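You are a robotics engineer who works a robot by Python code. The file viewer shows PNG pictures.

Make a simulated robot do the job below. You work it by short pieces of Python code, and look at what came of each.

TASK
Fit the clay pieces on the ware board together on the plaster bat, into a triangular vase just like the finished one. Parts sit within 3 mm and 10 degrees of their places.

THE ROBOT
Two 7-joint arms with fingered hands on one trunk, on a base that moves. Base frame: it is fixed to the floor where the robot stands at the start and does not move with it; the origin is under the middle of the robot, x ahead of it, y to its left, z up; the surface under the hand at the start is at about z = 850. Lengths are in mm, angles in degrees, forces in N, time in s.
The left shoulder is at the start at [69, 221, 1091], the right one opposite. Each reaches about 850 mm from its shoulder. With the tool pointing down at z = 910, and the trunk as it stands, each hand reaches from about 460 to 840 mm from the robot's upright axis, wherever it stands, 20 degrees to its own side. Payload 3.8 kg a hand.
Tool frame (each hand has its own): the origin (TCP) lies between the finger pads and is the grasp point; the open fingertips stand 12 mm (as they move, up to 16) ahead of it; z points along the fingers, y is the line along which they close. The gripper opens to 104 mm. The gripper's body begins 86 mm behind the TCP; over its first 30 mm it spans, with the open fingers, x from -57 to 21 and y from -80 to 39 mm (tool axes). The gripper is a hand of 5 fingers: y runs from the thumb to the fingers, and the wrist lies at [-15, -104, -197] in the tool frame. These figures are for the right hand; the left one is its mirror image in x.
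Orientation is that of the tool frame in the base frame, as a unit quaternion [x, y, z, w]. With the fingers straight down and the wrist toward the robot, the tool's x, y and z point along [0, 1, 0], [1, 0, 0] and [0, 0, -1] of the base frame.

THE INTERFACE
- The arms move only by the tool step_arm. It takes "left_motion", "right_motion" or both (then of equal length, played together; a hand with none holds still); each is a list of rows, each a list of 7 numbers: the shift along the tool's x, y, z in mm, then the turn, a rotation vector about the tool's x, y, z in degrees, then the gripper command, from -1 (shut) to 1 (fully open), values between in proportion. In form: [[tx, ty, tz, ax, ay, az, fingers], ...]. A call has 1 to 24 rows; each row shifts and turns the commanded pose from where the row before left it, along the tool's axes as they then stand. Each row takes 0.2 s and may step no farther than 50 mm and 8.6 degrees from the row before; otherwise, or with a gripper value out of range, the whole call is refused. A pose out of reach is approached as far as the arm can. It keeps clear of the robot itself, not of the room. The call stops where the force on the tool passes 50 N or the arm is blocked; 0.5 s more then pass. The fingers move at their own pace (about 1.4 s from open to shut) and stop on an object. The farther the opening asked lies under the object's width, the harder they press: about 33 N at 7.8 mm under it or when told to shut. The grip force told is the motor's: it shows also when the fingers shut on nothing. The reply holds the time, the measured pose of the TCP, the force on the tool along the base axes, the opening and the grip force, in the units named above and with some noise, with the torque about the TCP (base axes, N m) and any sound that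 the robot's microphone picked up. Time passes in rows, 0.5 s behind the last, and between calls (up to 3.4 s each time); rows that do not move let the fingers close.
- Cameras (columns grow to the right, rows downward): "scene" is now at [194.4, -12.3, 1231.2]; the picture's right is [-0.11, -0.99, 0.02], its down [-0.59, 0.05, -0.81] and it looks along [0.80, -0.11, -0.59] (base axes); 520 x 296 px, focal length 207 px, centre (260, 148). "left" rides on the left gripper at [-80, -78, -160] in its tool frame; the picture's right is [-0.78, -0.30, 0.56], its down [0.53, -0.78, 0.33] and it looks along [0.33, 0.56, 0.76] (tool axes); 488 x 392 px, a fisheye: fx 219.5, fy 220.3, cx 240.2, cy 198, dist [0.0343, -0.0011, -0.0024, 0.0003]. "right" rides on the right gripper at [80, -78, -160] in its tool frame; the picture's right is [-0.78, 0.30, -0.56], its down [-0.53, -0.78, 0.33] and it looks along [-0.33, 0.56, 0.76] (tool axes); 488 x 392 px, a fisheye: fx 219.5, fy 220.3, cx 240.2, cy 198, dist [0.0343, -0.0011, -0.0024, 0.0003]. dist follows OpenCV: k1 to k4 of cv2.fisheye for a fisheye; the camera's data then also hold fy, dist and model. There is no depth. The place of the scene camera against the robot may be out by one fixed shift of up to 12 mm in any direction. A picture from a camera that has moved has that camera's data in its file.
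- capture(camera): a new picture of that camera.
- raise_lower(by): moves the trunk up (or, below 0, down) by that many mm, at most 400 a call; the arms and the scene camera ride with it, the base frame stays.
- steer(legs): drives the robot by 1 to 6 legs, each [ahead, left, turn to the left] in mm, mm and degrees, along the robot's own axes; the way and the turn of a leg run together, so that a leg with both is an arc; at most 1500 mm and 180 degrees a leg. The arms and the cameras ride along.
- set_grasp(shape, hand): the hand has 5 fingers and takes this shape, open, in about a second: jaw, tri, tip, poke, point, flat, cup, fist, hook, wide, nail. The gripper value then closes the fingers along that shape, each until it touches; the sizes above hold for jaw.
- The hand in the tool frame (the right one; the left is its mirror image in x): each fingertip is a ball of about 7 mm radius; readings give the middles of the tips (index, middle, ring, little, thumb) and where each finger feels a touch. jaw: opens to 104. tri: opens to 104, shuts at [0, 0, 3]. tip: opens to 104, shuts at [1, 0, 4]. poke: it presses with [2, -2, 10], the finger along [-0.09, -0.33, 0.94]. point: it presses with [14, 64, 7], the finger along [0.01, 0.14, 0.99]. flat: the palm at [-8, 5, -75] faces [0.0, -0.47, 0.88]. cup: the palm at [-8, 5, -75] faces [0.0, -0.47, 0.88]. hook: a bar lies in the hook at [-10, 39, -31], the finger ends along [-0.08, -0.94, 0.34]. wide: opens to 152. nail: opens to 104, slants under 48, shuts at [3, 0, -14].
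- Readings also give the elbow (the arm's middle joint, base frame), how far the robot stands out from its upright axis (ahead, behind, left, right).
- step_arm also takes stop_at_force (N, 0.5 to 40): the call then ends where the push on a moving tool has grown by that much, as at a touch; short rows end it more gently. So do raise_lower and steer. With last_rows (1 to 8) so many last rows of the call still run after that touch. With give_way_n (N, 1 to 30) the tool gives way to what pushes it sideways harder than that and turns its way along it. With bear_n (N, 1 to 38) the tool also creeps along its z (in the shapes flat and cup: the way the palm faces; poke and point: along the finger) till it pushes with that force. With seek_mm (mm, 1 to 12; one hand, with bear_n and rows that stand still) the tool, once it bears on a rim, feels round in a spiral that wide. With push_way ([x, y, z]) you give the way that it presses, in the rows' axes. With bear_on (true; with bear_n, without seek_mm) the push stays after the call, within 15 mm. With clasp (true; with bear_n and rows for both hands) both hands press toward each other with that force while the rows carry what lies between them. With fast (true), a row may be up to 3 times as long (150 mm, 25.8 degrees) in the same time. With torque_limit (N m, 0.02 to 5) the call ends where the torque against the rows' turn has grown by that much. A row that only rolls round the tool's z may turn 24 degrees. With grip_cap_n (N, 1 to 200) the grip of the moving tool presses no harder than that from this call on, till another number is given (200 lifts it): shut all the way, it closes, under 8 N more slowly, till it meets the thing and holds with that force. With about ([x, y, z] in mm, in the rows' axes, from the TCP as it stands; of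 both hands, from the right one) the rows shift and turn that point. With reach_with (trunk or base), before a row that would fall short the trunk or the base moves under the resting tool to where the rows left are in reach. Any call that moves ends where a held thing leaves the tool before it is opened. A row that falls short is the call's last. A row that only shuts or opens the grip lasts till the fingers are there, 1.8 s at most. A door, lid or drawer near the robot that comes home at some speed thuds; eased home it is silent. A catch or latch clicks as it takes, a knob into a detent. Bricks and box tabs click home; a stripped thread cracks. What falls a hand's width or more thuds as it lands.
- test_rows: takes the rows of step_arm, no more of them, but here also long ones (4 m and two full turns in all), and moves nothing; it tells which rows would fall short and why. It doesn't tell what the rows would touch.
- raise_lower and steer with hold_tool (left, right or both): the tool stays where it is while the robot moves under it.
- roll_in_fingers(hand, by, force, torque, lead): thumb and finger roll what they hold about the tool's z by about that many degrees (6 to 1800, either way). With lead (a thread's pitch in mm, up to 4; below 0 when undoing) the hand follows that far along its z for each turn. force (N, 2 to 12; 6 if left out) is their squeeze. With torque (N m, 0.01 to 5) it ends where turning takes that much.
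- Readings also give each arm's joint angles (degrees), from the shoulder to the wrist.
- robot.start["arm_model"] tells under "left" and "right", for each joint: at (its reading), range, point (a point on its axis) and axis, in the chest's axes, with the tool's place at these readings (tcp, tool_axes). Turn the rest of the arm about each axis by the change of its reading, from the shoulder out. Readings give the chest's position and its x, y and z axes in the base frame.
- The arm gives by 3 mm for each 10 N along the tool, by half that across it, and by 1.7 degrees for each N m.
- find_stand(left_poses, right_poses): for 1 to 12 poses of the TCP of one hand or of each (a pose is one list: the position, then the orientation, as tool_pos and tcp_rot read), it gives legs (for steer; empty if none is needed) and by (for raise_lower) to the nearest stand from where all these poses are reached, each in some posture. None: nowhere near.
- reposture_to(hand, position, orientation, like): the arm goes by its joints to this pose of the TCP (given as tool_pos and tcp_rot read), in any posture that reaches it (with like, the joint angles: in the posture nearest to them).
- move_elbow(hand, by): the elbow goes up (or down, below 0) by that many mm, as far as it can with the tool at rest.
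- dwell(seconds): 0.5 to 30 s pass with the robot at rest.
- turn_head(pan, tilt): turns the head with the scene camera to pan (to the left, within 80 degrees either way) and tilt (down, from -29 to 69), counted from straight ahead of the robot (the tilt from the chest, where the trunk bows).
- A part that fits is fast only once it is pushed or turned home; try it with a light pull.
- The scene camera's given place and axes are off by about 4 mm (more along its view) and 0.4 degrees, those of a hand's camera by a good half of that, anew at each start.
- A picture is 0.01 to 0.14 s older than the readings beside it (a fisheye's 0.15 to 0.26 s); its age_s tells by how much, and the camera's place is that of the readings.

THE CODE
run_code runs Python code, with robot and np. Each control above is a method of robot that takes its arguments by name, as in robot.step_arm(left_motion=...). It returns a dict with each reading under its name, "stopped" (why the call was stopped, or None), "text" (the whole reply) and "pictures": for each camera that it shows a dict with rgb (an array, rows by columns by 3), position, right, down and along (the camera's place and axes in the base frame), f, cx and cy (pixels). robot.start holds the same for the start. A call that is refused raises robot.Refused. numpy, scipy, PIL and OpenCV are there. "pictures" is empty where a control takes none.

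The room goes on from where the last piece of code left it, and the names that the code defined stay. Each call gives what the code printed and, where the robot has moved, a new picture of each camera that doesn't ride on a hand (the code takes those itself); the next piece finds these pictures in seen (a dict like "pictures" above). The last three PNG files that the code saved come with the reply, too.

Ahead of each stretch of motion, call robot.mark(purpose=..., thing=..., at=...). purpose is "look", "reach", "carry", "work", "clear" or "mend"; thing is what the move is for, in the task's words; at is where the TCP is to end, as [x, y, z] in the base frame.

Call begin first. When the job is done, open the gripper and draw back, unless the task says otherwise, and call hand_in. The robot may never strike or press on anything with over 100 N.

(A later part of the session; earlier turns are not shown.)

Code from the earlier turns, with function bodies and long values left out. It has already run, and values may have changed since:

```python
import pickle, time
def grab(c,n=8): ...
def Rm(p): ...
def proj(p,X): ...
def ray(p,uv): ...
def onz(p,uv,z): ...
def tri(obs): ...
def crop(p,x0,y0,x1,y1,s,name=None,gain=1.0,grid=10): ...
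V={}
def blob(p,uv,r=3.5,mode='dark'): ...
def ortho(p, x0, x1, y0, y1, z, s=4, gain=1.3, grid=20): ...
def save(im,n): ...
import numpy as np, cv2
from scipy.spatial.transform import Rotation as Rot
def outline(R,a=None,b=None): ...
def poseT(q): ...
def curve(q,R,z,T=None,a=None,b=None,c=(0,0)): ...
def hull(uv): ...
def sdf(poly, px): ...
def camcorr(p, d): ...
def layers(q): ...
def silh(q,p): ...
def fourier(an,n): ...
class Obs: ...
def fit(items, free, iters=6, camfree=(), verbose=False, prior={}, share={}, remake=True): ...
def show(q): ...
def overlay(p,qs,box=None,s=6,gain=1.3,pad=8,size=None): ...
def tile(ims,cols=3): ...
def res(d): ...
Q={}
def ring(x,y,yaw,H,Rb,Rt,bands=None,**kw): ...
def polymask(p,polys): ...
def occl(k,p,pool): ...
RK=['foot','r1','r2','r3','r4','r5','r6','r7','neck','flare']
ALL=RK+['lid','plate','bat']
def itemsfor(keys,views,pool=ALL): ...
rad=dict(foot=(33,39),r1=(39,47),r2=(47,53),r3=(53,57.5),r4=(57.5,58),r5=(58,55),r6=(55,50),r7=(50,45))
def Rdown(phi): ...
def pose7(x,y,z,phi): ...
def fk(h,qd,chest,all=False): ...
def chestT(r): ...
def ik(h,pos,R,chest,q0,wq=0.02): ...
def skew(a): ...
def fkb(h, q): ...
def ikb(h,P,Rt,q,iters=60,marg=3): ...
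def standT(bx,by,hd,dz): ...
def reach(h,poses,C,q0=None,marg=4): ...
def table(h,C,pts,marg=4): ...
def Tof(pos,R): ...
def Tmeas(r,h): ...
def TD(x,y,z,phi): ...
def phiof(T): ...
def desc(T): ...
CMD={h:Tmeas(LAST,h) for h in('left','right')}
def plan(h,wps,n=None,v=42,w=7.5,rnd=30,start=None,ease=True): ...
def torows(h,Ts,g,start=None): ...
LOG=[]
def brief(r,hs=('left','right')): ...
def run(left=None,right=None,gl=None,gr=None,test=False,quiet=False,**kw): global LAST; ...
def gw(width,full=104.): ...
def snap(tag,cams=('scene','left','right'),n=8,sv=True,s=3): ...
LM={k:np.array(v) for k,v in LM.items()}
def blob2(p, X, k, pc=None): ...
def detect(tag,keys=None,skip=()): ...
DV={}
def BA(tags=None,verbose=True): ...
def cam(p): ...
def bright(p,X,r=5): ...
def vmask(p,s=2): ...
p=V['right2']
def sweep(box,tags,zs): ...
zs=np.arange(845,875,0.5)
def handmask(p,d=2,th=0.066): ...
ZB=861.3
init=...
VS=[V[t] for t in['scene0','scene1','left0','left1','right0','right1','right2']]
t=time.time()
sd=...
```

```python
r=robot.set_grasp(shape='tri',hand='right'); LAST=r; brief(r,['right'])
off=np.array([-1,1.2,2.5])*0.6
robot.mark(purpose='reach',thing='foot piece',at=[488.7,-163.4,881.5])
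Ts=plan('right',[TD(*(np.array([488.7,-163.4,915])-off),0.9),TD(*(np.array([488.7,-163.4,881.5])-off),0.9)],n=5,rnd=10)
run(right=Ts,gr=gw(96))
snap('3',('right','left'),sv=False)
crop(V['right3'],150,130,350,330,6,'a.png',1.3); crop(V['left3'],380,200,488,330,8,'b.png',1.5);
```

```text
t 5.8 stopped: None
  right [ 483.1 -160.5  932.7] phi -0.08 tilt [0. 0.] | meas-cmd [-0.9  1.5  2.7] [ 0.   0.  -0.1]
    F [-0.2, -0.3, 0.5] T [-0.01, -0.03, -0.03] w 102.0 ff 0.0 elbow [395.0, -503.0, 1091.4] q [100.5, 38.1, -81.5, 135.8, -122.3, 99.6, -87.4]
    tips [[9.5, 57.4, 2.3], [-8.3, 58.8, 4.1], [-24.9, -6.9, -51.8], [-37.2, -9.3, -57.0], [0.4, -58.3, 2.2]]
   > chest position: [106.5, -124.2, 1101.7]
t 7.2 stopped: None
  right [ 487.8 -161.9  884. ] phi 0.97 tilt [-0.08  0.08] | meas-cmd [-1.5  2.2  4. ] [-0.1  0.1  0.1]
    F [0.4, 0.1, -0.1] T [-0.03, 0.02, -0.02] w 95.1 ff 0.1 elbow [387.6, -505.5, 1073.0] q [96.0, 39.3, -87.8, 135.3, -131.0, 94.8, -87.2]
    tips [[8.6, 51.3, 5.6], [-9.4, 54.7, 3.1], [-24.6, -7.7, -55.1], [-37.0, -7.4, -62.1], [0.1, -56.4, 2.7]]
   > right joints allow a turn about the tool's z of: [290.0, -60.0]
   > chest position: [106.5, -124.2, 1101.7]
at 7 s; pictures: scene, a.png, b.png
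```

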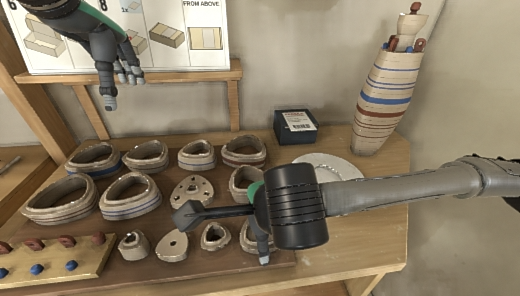

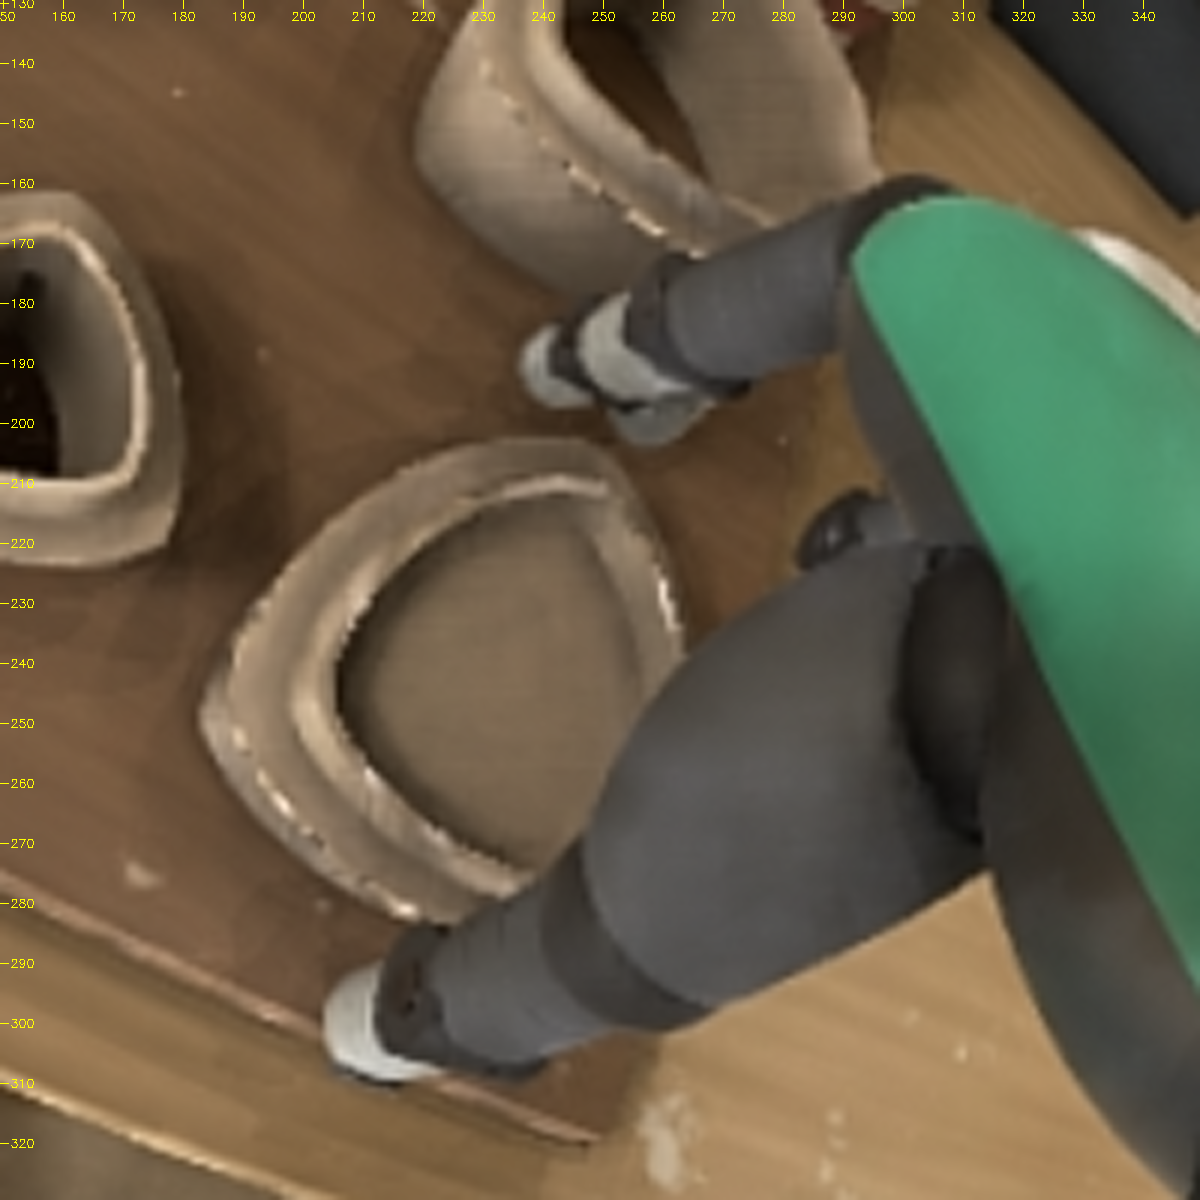

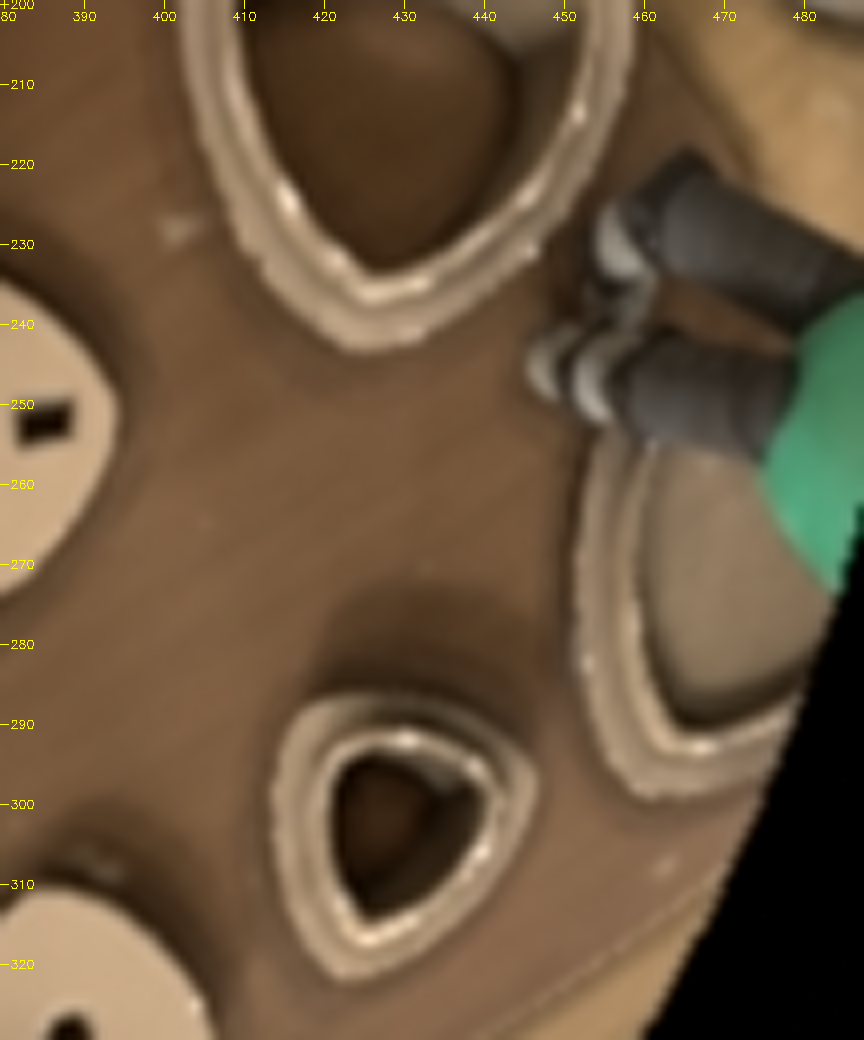

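```python
def rebase(h,rot=True):
    T=Tmeas(LAST,h); CMD[h][:3,3]=T[:3,3]
    e=np.degrees(Rot.from_matrix(T[:3,:3]@CMD[h][:3,:3].T).magnitude())
    if e>0.35 and rot: CMD[h][:3,:3]=T[:3,:3]
rebase('right')
Tg=TD(490,-165.3,879.8,0.9)
Ts=plan('right',[Tg],n=2)+[Tg]*4
run(right=Ts,gr=[gw(96),gw(94),-1,-1,-1,-1],grip_cap_n=9)
snap('4',('right',),sv=False)
crop(V['right4'],150,130,350,330,6,'a.png',1.3);
```

```text
t 10.2 stopped: None
  right [ 489.9 -164.   876.7] phi 0.97 tilt [-0.08  0.24] | meas-cmd [-0.1  1.3 -3.1] [-0.1  0.2  0.1]
    F [0.7, -0.2, -0.6] T [0.03, 0.04, -0.02] w 73.0 ff 9.0 elbow [387.6, -511.6, 1067.0] q [95.5, 40.0, -88.5, 135.4, -132.0, 94.0, -87.5]
    tips [[8.6, 40.2, 3.6], [-9.3, 38.5, 3.7], [-24.7, -7.1, -62.1], [-36.2, -6.4, -67.1], [-0.6, -45.6, 3.1]]
   > right_touch: [[7.2, 36.0, -1.1], [-6.3, 35.7, 1.7], -, -, [0.3, -42.9, -4.2]]
   > right joints allow a turn about the tool's z of: [290.0, -60.0]
   > chest position: [106.6, -124.2, 1101.7]
at 10 s; pictures: scene, a.png
```

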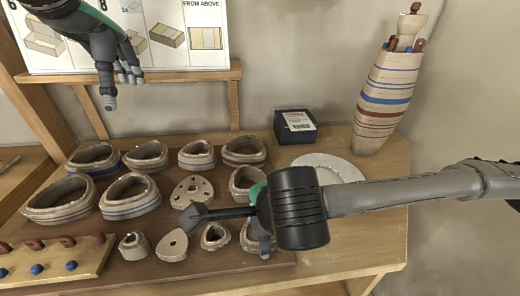

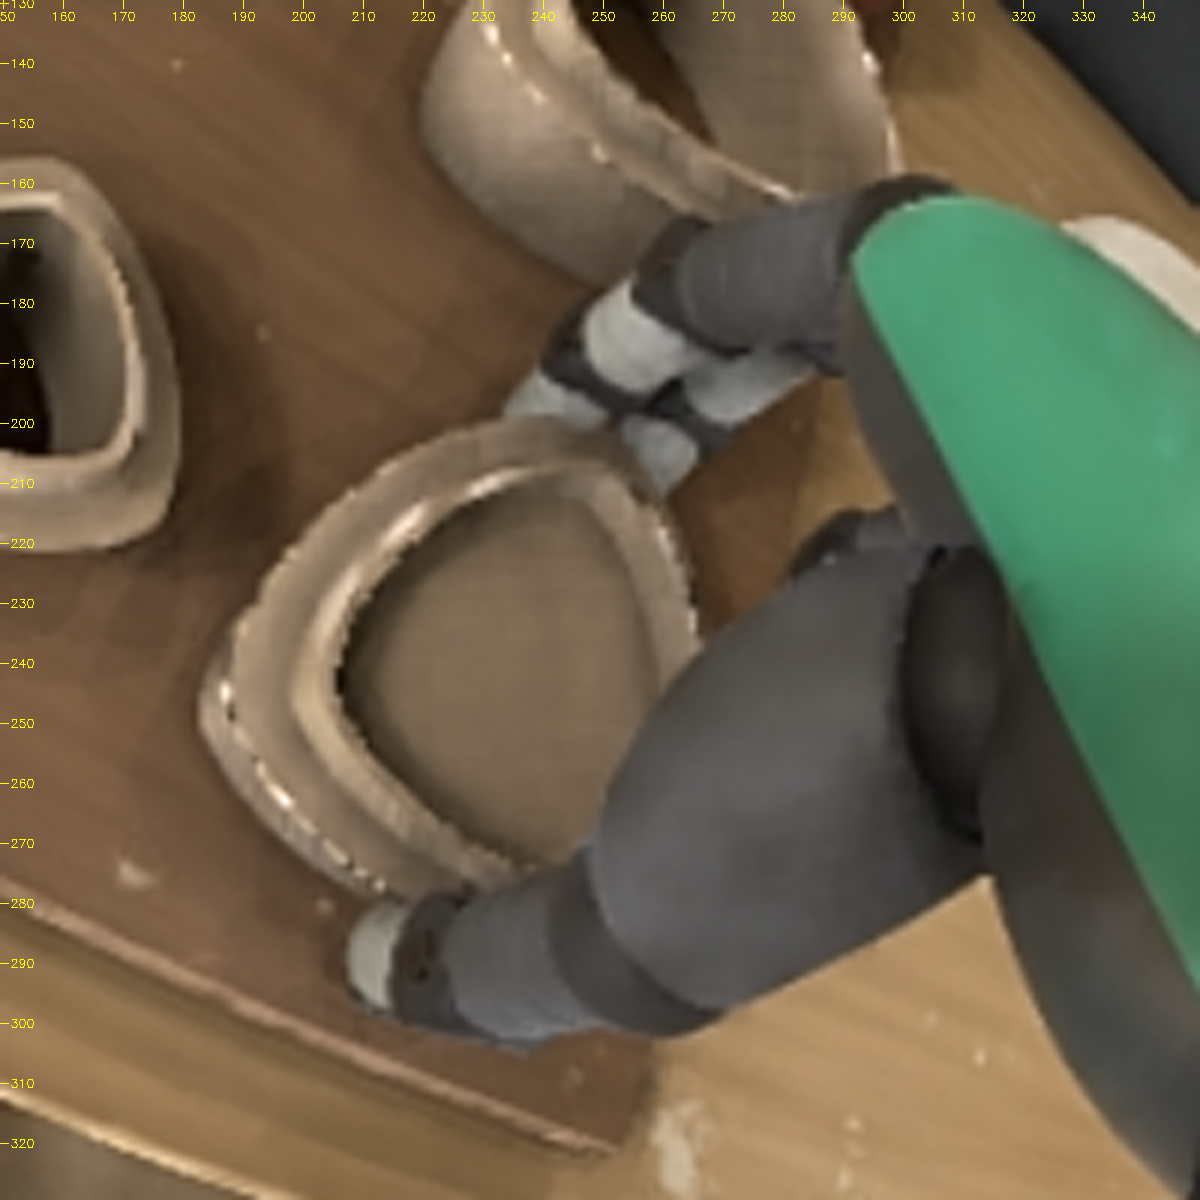

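```python
CMDp=np.array([491.5,-167.5,875.8])
for t in ['right3','right4','left3']:
    V[t]['mask']=handmask(V[t]); detect(t,keys=[k for k in LM if k[0]!='b' or t[0]=='l'])
BA()
def camT(p):
    pc=cam(p); return Tof(pc['position'],Rm(pc).T)
for t in ['right1','right2','right3','right4']:
    p=V[t]; T=Tof(p['position'],Rm(p).T)
    if 'Tm' in p: M=np.linalg.inv(p['Tm'])@T; print(t,M[:3,3].round(2),Rot.from_matrix(M[:3,:3]).as_rotvec(degrees=True).round(2))
for t in ['right2','right3','right4']:
    q=dict(Q['foot']); q['Rib']=27; q['zi']=17.5
    sd,_=fit([(q,[(V[t],)])],[['x','y','yaw']],iters=6); print(t,show(q),sd)
q2=dict(Q['foot']); q2.update(Rib=27,zi=17.5,prior={})
sd,_=fit([(q2,[(V[t],) for t in ['scene0','scene1','right0','right1','right2','right3']])],[['x','y','yaw','H','Rb','Rt','Rl','Ri','Rib','zi','hl','tp','a','b']],iters=9); print(show(q2),sd)
save(tile([overlay(V['right3'],[q2],size=750),overlay(V['right4'],[q],size=750)]),'a.png')
```

```text
scene [-4.24  3.25 -3.87 -0.23 -0.06  0.33] +- [1.65 1.89 1.56 0.18 0.16 0.18]
left [ 0.39  1.06 -0.11 -0.06  0.07  0.02] +- [1.09 1.05 1.28 0.14 0.15 0.12]
right [ 1.05 -0.8   0.79 -0.03 -0.25 -0.06] +- [1.04 1.08 1.28 0.12 0.11 0.11]
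scene0 10 rms 0.15 [-0.31  0.11 -0.17 -0.03 -0.04  0.04] {}
left0 10 rms 0.07 [ 0.01  0.13  0.29  0.01 -0.02  0.04] {}
right0 8 rms 0.13 [ 0.44  0.34  0.06 -0.06  0.07 -0.01] {}
scene1 9 rms 0.14 [ 0.21 -0.06 -0.01 -0.    0.02 -0.  ] {}
left1 9 rms 0.19 [-0.65  0.86 -0.07 -0.08 -0.05  0.07] {'b1': array([ 0.5, -0.1])}
right1 6 rms 0.09 [-0.36 -0.17 -0.58  0.05 -0.14  0.  ] {}
scene2 5 rms 0.05 [ 0.06 -0.02  0.14  0.01  0.02 -0.  ] {}
right2 7 rms 0.12 [-0.71  0.39  0.67 -0.05 -0.04 -0.08] {}
right3 7 rms 0.11 [ 0.86 -0.81 -0.77  0.09  0.03  0.08] {}
right4 7 rms 0.09 [-0.01  0.09  0.7  -0.04  0.01 -0.01] {}
left3 9 rms 0.08 [ 0.73 -0.76 -0.22  0.06  0.09 -0.1 ] {}
sl0 [640.5 -19.  876.5] [1.4 1.2 1.5]
sb0 [622.8 -47.6 876.5] [1.3 1.1 1.5]
sl1 [590.1 -56.1 876.5] [1.3 1.1 1.5]
sb1 [574.  -26.4 876.5] [1.3 1.1 1.5]
sl2 [583.    6.  876.5] [1.3 1.1 1.5]
sb2 [616.9   5.2 876.5] [1.3 1.2 1.5]
lid [479.2  -7.3 876.1] [1.2 1.1 1.5]
b0 [456.9 145.8 878.6] [1.3 1.3 1.7]
b1 [456.2 196.1 879. ] [1.3 1.4 1.7]
b2 [456.  246.6 878.6] [1.4 1.6 2. ]
right2 [  79.49  -78.61 -158.8 ] [-38.61  38.46 143.68]
right3 [  79.69  -76.88 -156.2 ] [-38.66  38.43 143.84]
right4 [  78.6   -77.95 -158.78] [-38.55  38.64 143.88]
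right2 {'x': 485.1, 'y': -166.5, 'z': 861.3, 'yaw': 0.7, 'H': 17.8, 'Rb': 34.0, 'Rt': 40.3, 'hl': 5.7, 'Rl': 31.7, 'Ri': 28.8, 'Rib': 27.0, 'tp': 1.0, 'zi': 17.5} {(0, 'x'): 0.12, (0, 'y'): 0.11, (0, 'yaw'): 0.48}
right3 {'x': 485.6, 'y': -165.6, 'z': 861.3, 'yaw': 0.3, 'H': 17.8, 'Rb': 34.0, 'Rt': 40.3, 'hl': 5.7, 'Rl': 31.7, 'Ri': 28.8, 'Rib': 27.0, 'tp': 1.0, 'zi': 17.5} {(0, 'x'): 0.1, (0, 'y'): 0.09, (0, 'yaw'): 0.44}
right4 {'x': 485.7, 'y': -166.6, 'z': 861.3, 'yaw': 0.3, 'H': 17.8, 'Rb': 34.0, 'Rt': 40.3, 'hl': 5.7, 'Rl': 31.7, 'Ri': 28.8, 'Rib': 27.0, 'tp': 1.0, 'zi': 17.5} {(0, 'x'): 0.11, (0, 'y'): 0.07, (0, 'yaw'): 0.41}
{'x': 485.5, 'y': -166.2, 'z': 861.3, 'yaw': 0.3, 'H': 18.0, 'Rb': 36.6, 'Rt': 40.3, 'hl': 6.0, 'Rl': 31.8, 'Ri': 29.3, 'Rib': 24.0, 'tp': 1.0, 'zi': 21.1, 'a': 0.103, 'b': 0.025} {(0, 'x'): 0.08, (0, 'y'): 0.07, (0, 'yaw'): 0.22, (0, 'H'): 0.28, (0, 'Rb'): 0.13, (0, 'Rt'): 0.08, (0, 'Rl'): 0.12, (0, 'Ri'): 0.08, (0, 'Rib'): 0.11, (0, 'zi'): 0.32, (0, 'hl'): 0.27, (0, 'tp'): 0.17, (0, 'a'): 0.0, (0, 'b'): 0.0}
at 10 s; pictures: a.png
```

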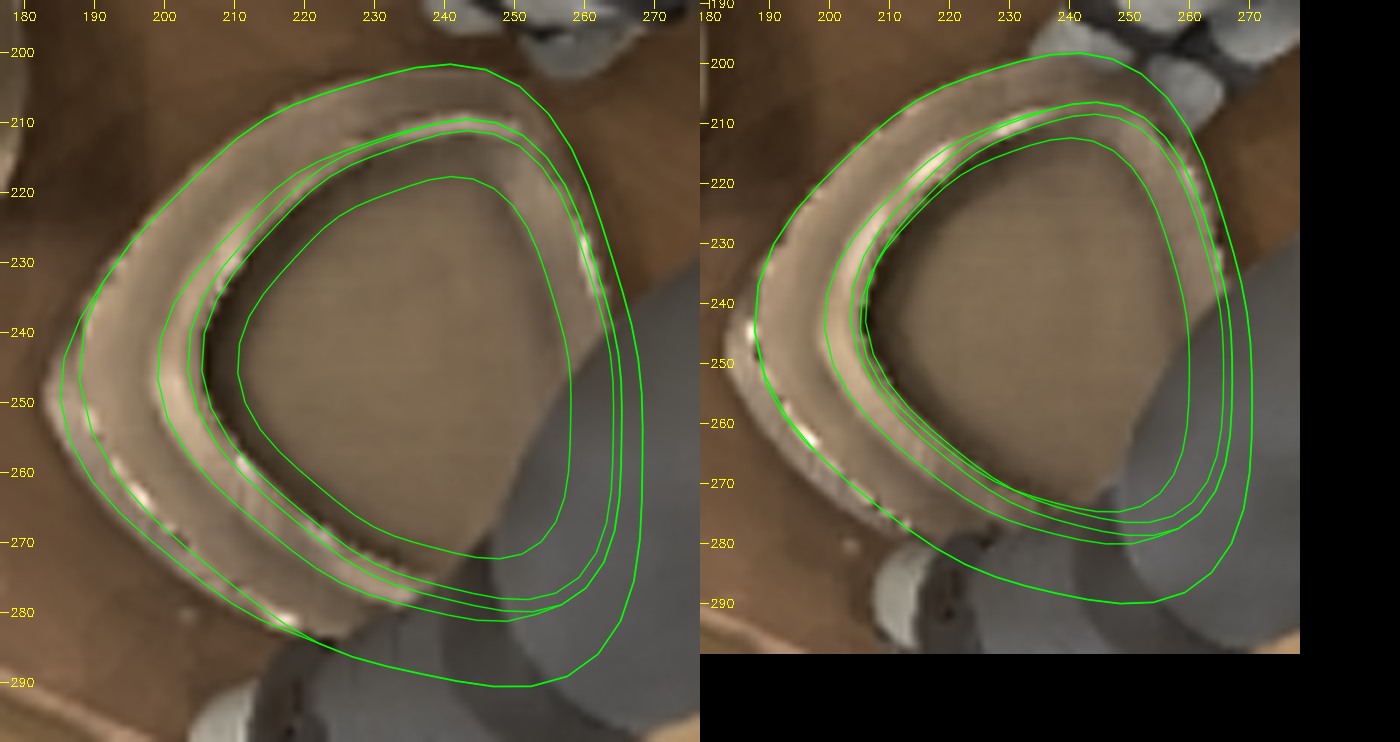

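```python
pure={'right1':np.array([513,-367.35,1138.9]),'right2':np.array([484,-162,930.]),'right3':np.array([489.3,-164.1,880.]),'right4':CMDp}
phs={'right1':0,'right2':0,'right3':.9,'right4':.9}
for t in pure:
    T=camT(V[t]); M=np.linalg.inv(TD(*pure[t],phs[t]))@T; print(t,M[:3,3].round(2),Rot.from_matrix(M[:3,:3]).as_rotvec(degrees=True).round(2))
for i,(t,c,r) in enumerate(LOG):
    print(t,fk('right',r['right_joint angles'],chestT(r))[:3,3].round(1),r['right_tool_pos'],r['chest position'],r['chest axes'])
print(Rot.from_matrix(np.array([[-0.78,0.30,-0.56],[-0.53,-0.78,0.33],[-0.33,0.56,0.76]]).T).as_rotvec(degrees=True))
```

```text
right1 [  80.86  -76.22 -158.14] [-37.93  38.21 143.69]
right2 [  80.26  -78.26 -160.51] [-38.33  38.17 143.71]
right3 [  81.41  -76.39 -161.78] [-38.38  38.32 143.77]
right4 [  81.32  -77.23 -159.57] [-38.25  38.11 143.83]
4.9 [ 482.1 -160.3  932.7] [483.0, -160.8, 932.5] [106.5, -124.3, 1101.7] [[0.9792, -0.0002, -0.2031], [0.0002, 1.0, 0.0001], [0.2031, -0.0001, 0.9792]]
7.2 [ 488.8 -162.   883.4] [487.8, -161.9, 884.0] [106.5, -124.2, 1101.7] [[0.9792, -0.0002, -0.2031], [0.0002, 1.0, 0.0], [0.2031, 0.0, 0.9792]]
10.2 [ 489.8 -164.8  877.7] [489.9, -164.0, 876.7] [106.6, -124.2, 1101.7] [[0.9791, -0.0002, -0.2032], [0.0002, 1.0, 0.0], [0.2032, 0.0, 0.9791]]
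[-38.5082437   38.5082437  143.65443394]
at 10 s; pictures: none, as the robot has not moved
```

```python
CMD['right']=TD(*CMDp,0.9)
ZB=860.4
for k in ALL:
    if k!='bat': Q[k]['z']=ZB; Q[k]['x']-=0.6; Q[k]['y']+=0.7
Q['bat'].update(x=611.3,y=-339.7,z=853,H=29.6,d=4,Ri=39,tp=1)
Q['foot'].update(x=485.6,y=-166.5,yaw=0.4,H=18.6,Rb=38.3,Rib=28,zi=17,hl=6,Rl=32,Ri=29.2)
robot.mark(purpose='carry',thing='foot piece onto the plaster bat',at=[617,-341,894])
Ts=plan('right',[TD(492,-168,915,0.9),TD(580,-295,932,-1),TD(617.2,-340.9,925,-1.7),TD(617.2,-340.9,911,-1.7)],rnd=22,v=36)
run(right=Ts)
snap('5',('scene','right','left'),sv=False)
crop(V['right5'],120,110,380,340,5,'a.png',1.1); crop(V['scene5'],260,120,400,230,8,'b.png',1.0);
```

```text
t 12.9 stopped: None
  right [ 616.8 -338.6  913.5] phi -1.78 tilt [-0.08 -0.24] | meas-cmd [-0.4  2.3  2.5] [-0.1 -0.2 -0.1]
    F [0.0, -0.4, -1.8] T [0.02, -0.01, -0.02] w 71.1 ff 9.1 elbow [296.9, -597.6, 1082.5] q [95.6, 64.8, -80.3, 119.1, -121.5, 74.4, -121.1]
    tips [[8.6, 40.2, 3.6], [-9.3, 38.5, 3.7], [-25.0, -3.8, -65.9], [-36.6, -5.4, -69.7], [-0.6, -45.6, 3.1]]
   > right_touch: [[7.4, 36.0, -1.0], [-6.5, 34.6, 1.4], -, -, [-0.3, -42.3, -5.1]]
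   > right joints allow a turn about the tool's z of: [310.0, -30.0]
   > chest position: [106.7, -124.3, 1101.7]
at 13 s; pictures: scene, a.png, b.png
```

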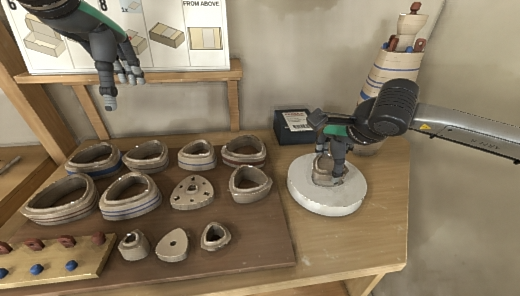

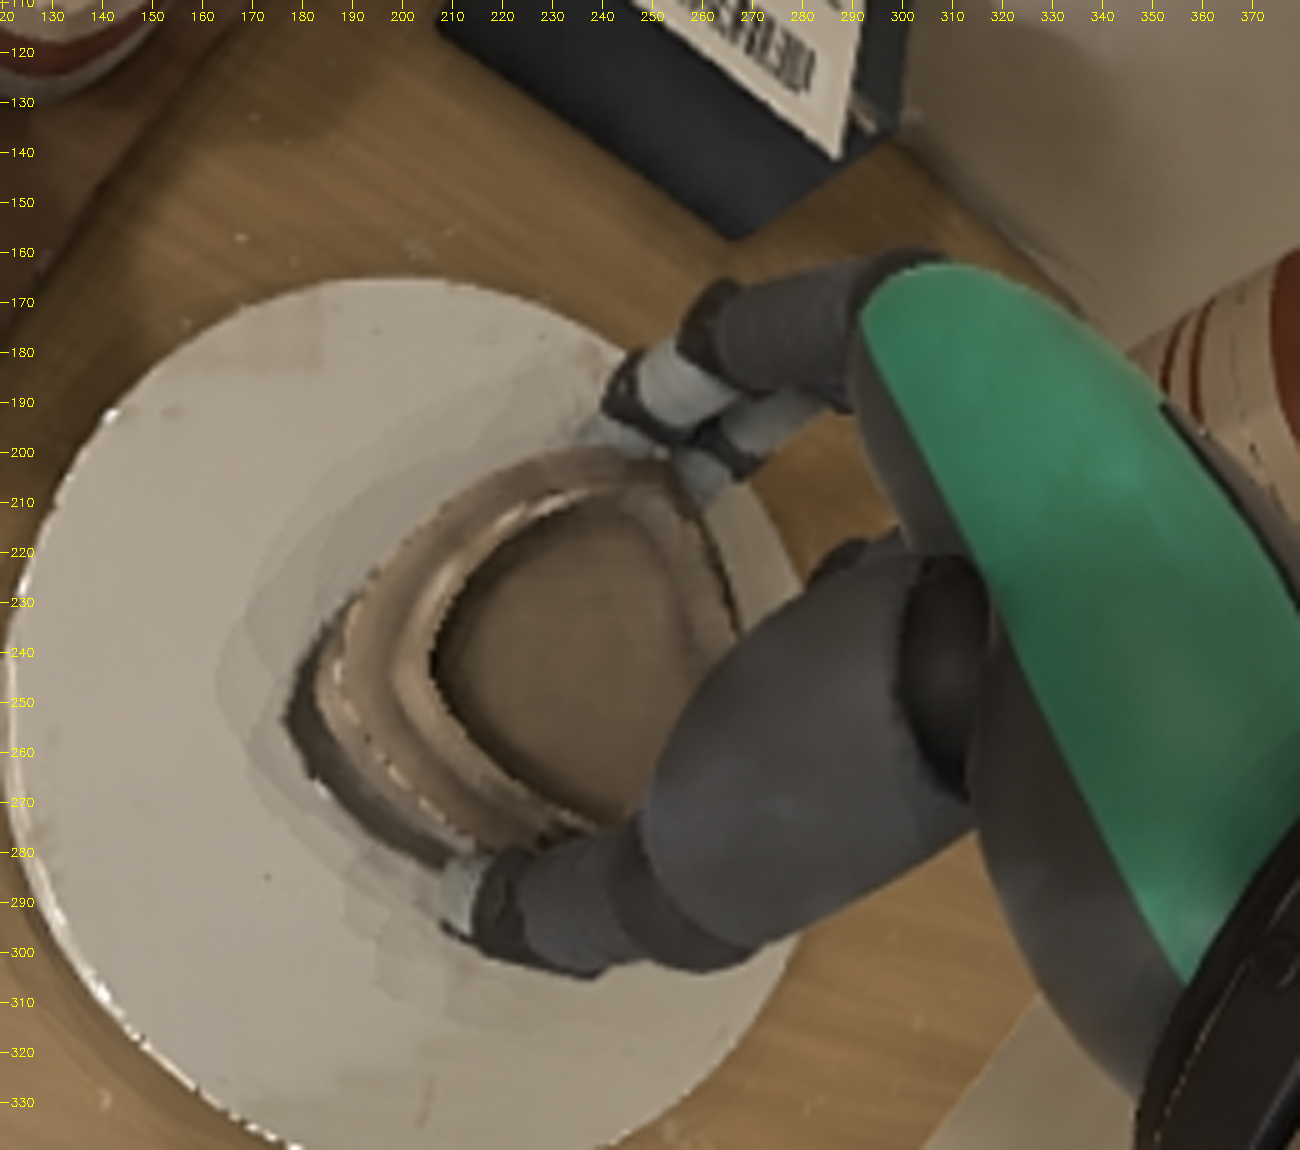

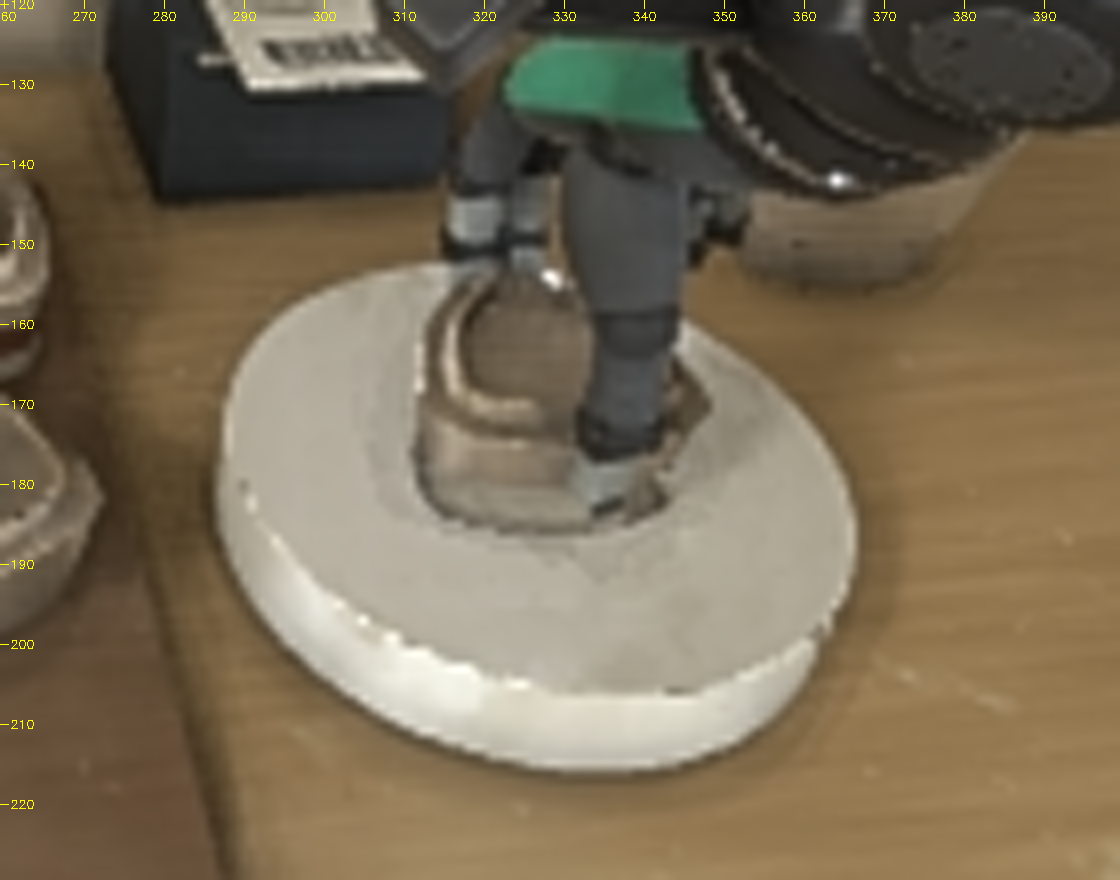

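```python
def movedq(q,D):
    # rigidly move piece q by transform D (4x4)
    T=D@poseT(q); q2=dict(q); R=T[:3,:3]; yaw=np.degrees(np.arctan2(R[1,0]-R[0,1],R[0,0]+R[1,1])); rv=Rot.from_matrix(R@Rot.from_euler('z',-yaw,degrees=True).as_matrix()).as_rotvec(degrees=True)
    q2.update(x=T[0,3],y=T[1,3],z=T[2,3],yaw=yaw,rx=rv[0],ry=rv[1]); q2.pop('prior',None); return q2
def pose(q): return {k:round(float(q.get(k,0)),2) for k in['x','y','z','yaw','rx','ry']}
p=V['right5']; p['mask']=handmask(p)|polymask(p,[[(232,194),(250,175),(290,158),(300,310),(235,308),(204,298),(206,279),(245,272),(250,245),(280,222),(262,214),(250,203)]])
V['scene5']['mask']=polymask(V['scene5'],[[(312,140),(312,155),(328,156),(331,175),(329,186),(342,186),(347,160),(385,146),(400,100),(312,100)]])
detect('scene5'); detect('left5'); BA(verbose=False); print(DV['scene5'].round(2),DV['left5'].round(2))
q4=dict(Q['foot']); fit([(q4,[(V['right4'],)])],[['x','y','yaw']],iters=6); print('at grasp',pose(q4))
q5=movedq(q4,camT(p)@np.linalg.inv(camT(V['right4']))); print('pred',pose(q5))
q5['prior']={'z':(q5['z'],0.3),'rx':(q5['rx'],0.7),'ry':(q5['ry'],0.7)}
fit([(q5,[(p,)])],[['x','y','yaw','z','rx','ry']],iters=6); print('fit',pose(q5))
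b=dict(Q['bat']); b['prior']={}
sd,_=fit([(b,[(p,[q5])])],[['x','y']],iters=6); print('bat',show(b))
sd,_=fit([(b,[(p,[q5])])],[['x','y','z']],iters=6); print('bat',show(b),sd)
qs=dict(q5); qs['prior']={}; fit([(qs,[(V['scene5'],)])],[['x','y']],iters=6); print('scene foot',pose(qs))
bs=dict(Q['bat']); fit([(bs,[(V['scene5'],[qs])])],[['x','y']],iters=6); print('scene bat',pose(bs))
save(overlay(p,[q5,b],(115,155,290,345),7,1.2),'a.png'); save(overlay(V['scene5'],[q5,Q['bat']],size=1000,gain=1),'b.png')
```

```text
[ 0.05 -0.02  0.18  0.    0.01 -0.  ] [ 0.51 -0.52 -0.17  0.04  0.06 -0.08]
at grasp {'x': 485.95, 'y': -166.75, 'z': 860.4, 'yaw': -0.98, 'rx': 0.0, 'ry': 0.0}
pred {'x': 613.46, 'y': -339.57, 'z': 896.67, 'yaw': -3.54, 'rx': -0.11, 'ry': -0.29}
fit {'x': 613.51, 'y': -339.67, 'z': 896.26, 'yaw': -2.4, 'rx': -0.4, 'ry': 0.21}
bat {'x': 611.9, 'y': -339.8, 'z': 853.0, 'yaw': -2.2, 'H': 29.6, 'Rt': 92.0, 'Ri': 39.0, 'tp': 1.0, 'd': 4.0}
bat {'x': 611.9, 'y': -339.8, 'z': 852.3, 'yaw': -2.2, 'H': 29.6, 'Rt': 92.0, 'Ri': 39.0, 'tp': 1.0, 'd': 4.0} {(0, 'x'): 0.07, (0, 'y'): 0.07, (0, 'z'): 0.1}
scene foot {'x': 615.39, 'y': -341.42, 'z': 896.26, 'yaw': -2.4, 'rx': -0.4, 'ry': 0.21}
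scene bat {'x': 611.31, 'y': -341.1, 'z': 853.0, 'yaw': -2.19, 'rx': 0.0, 'ry': 0.0}
at 13 s; pictures: a.png, b.png
```

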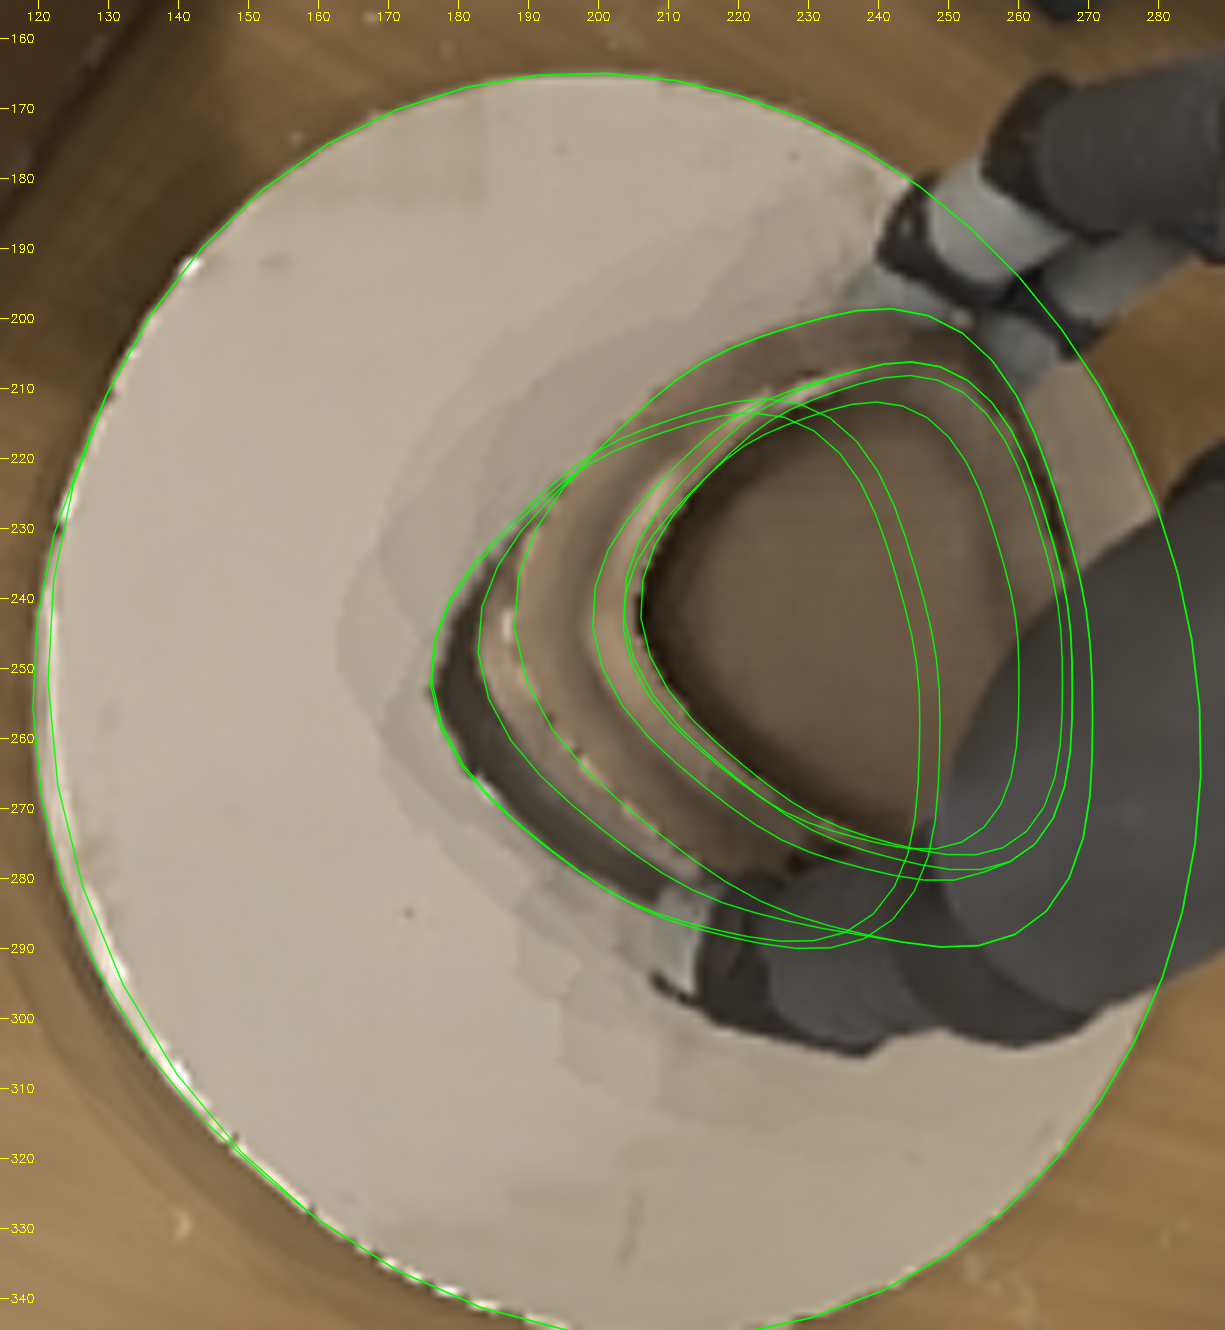

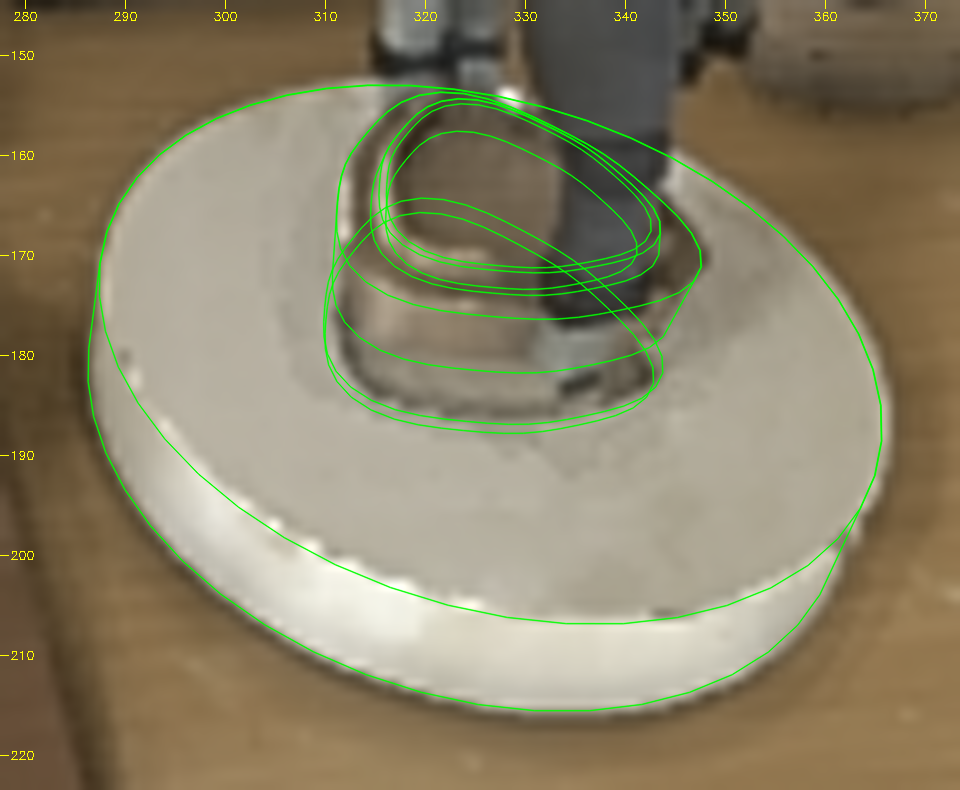

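```python
def shifted(T,dx=0,dy=0,dz=0,dyaw=0,about=None):
    T=T.copy()
    if dyaw:
        R=Rot.from_euler('z',dyaw,degrees=True).as_matrix(); c=T[:3,3].copy() if about is None else np.array([about[0],about[1],T[2,3]])
        T[:3,:3]=R@T[:3,:3]; T[:3,3]=c+R@(T[:3,3]-c)
    T[:3,3]+=[dx,dy,dz]; return T
T0=CMD['right'].copy(); z0=LAST['right_tool_pos'][2]
Ts=[shifted(T0,-1.2,0,-3),shifted(T0,-1.9,0,-7),shifted(T0,-1.9,0,-10.5)]+[shifted(T0,-1.9,0,-10.5-1.4*i) for i in range(1,10)]
r=run(right=Ts,stop_at_force=3.5)
print('went down',z0-r['right_tool_pos'][2]); print(r['text'])
snap('6',('scene','right'),sv=False)
crop(V['right6'],120,110,380,340,5,'a.png',1.1); crop(V['scene6'],260,120,400,230,8,'b.png',1.0);
```

```text
t 15.2 stopped: stopped in row 9 (right hand): the force on the tool changed by as much as was asked; the commanded pose now lies on the row's line, as far along as the tool got
  right [ 614.9 -339.6  897.8] phi -1.62 tilt [-0.08 -0.08] | meas-cmd [-0.4  1.3  9.9] [-0.1 -0.1  0.1]
    F [0.5, -0.4, -1.5] T [0.03, -0.01, 0.01] w 71.7 ff 9.7 elbow [292.5, -598.4, 1077.1] q [93.8, 65.2, -81.1, 119.5, -123.5, 72.8, -120.3]
    tips [[8.6, 40.2, 3.6], [-9.3, 38.5, 3.7], [-25.0, -3.8, -65.9], [-36.6, -5.4, -69.7], [-0.6, -45.6, 3.1]]
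   > right_touch: [[7.7, 35.9, -0.9], [-8.2, 34.8, 2.4], -, -, [0.4, -41.4, -4.9]]
   > right joints allow a turn about the tool's z of: [310.0, -30.0]
   > chest position: [106.6, -124.4, 1101.7]
   > stopped in row 9 (right hand): the force on the tool changed by as much as was asked; the commanded pose now lies on the row's line, as far along as the tool got
went down 15.700000000000045
clock: 15.2
left_tool_pos: [639.9, 57.2, 1097.2]
left_tcp_rot: [0.707, 0.707, 0.0, 0.0]
left_force: [-0.4, -0.9, -0.1]
left_ft_torque: [0.01, -0.01, -0.01]
left_gripper_width: 103.6
left_finger_force: 0.1
left_shape: jaw
left_fingertips: [[-5.8, 57.3, 2.6], [10.8, 58.8, 4.1], [27.4, 60.6, 0.1], [42.5, 57.0, -18.9], [-0.1, -59.0, 2.1]]
left_joint angles: [85.5, 32.1, -32.1, 101.2, 48.0, -114.0, 36.6]
left_elbow: [394.0, 238.4, 1045.0]
right_tool_pos: [614.9, -339.6, 897.8]
right_tcp_rot: [0.717, 0.697, 0.0, 0.001]
right_force: [0.5, -0.4, -1.5]
right_ft_torque: [0.03, -0.01, 0.01]
right_gripper_width: 71.7
right_finger_force: 9.7
right_shape: tri
right_fingertips: [[8.6, 40.2, 3.6], [-9.3, 38.5, 3.7], [-25.0, -3.8, -65.9], [-36.6, -5.4, -69.7], [-0.6, -45.6, 3.1]]
right_touch: [[7.7, 35.9, -0.9], [-8.2, 34.8, 2.4], -, -, [0.4, -41.4, -4.9]]
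right_joint angles: [93.8, 65.2, -81.1, 119.5, -123.5, 72.8, -120.3]
right_elbow: [292.5, -598.4, 1077.1]
right joints allow a turn about the tool's z of: [310.0, -30.0]
trunk travel left (down, up): [-177.0, 279.0]
robot x, y, heading: [75.2, -125.9, 0.1]
stands out: [640.0, 385.0, 441.0, 543.0]
chest position: [106.6, -124.4, 1101.7]
chest axes: [[0.9791, -0.0002, -0.2033], [0.0002, 1.0, 0.0001], [0.2033, -0.0002, 0.9791]]
head pan, tilt: [-6.7, 24.4]
stopped in row 9 (right hand): the force on the tool changed by as much as was asked; the commanded pose now lies on the row's line, as far along as the tool got
at 15 s; pictures: scene, a.png, b.png
```

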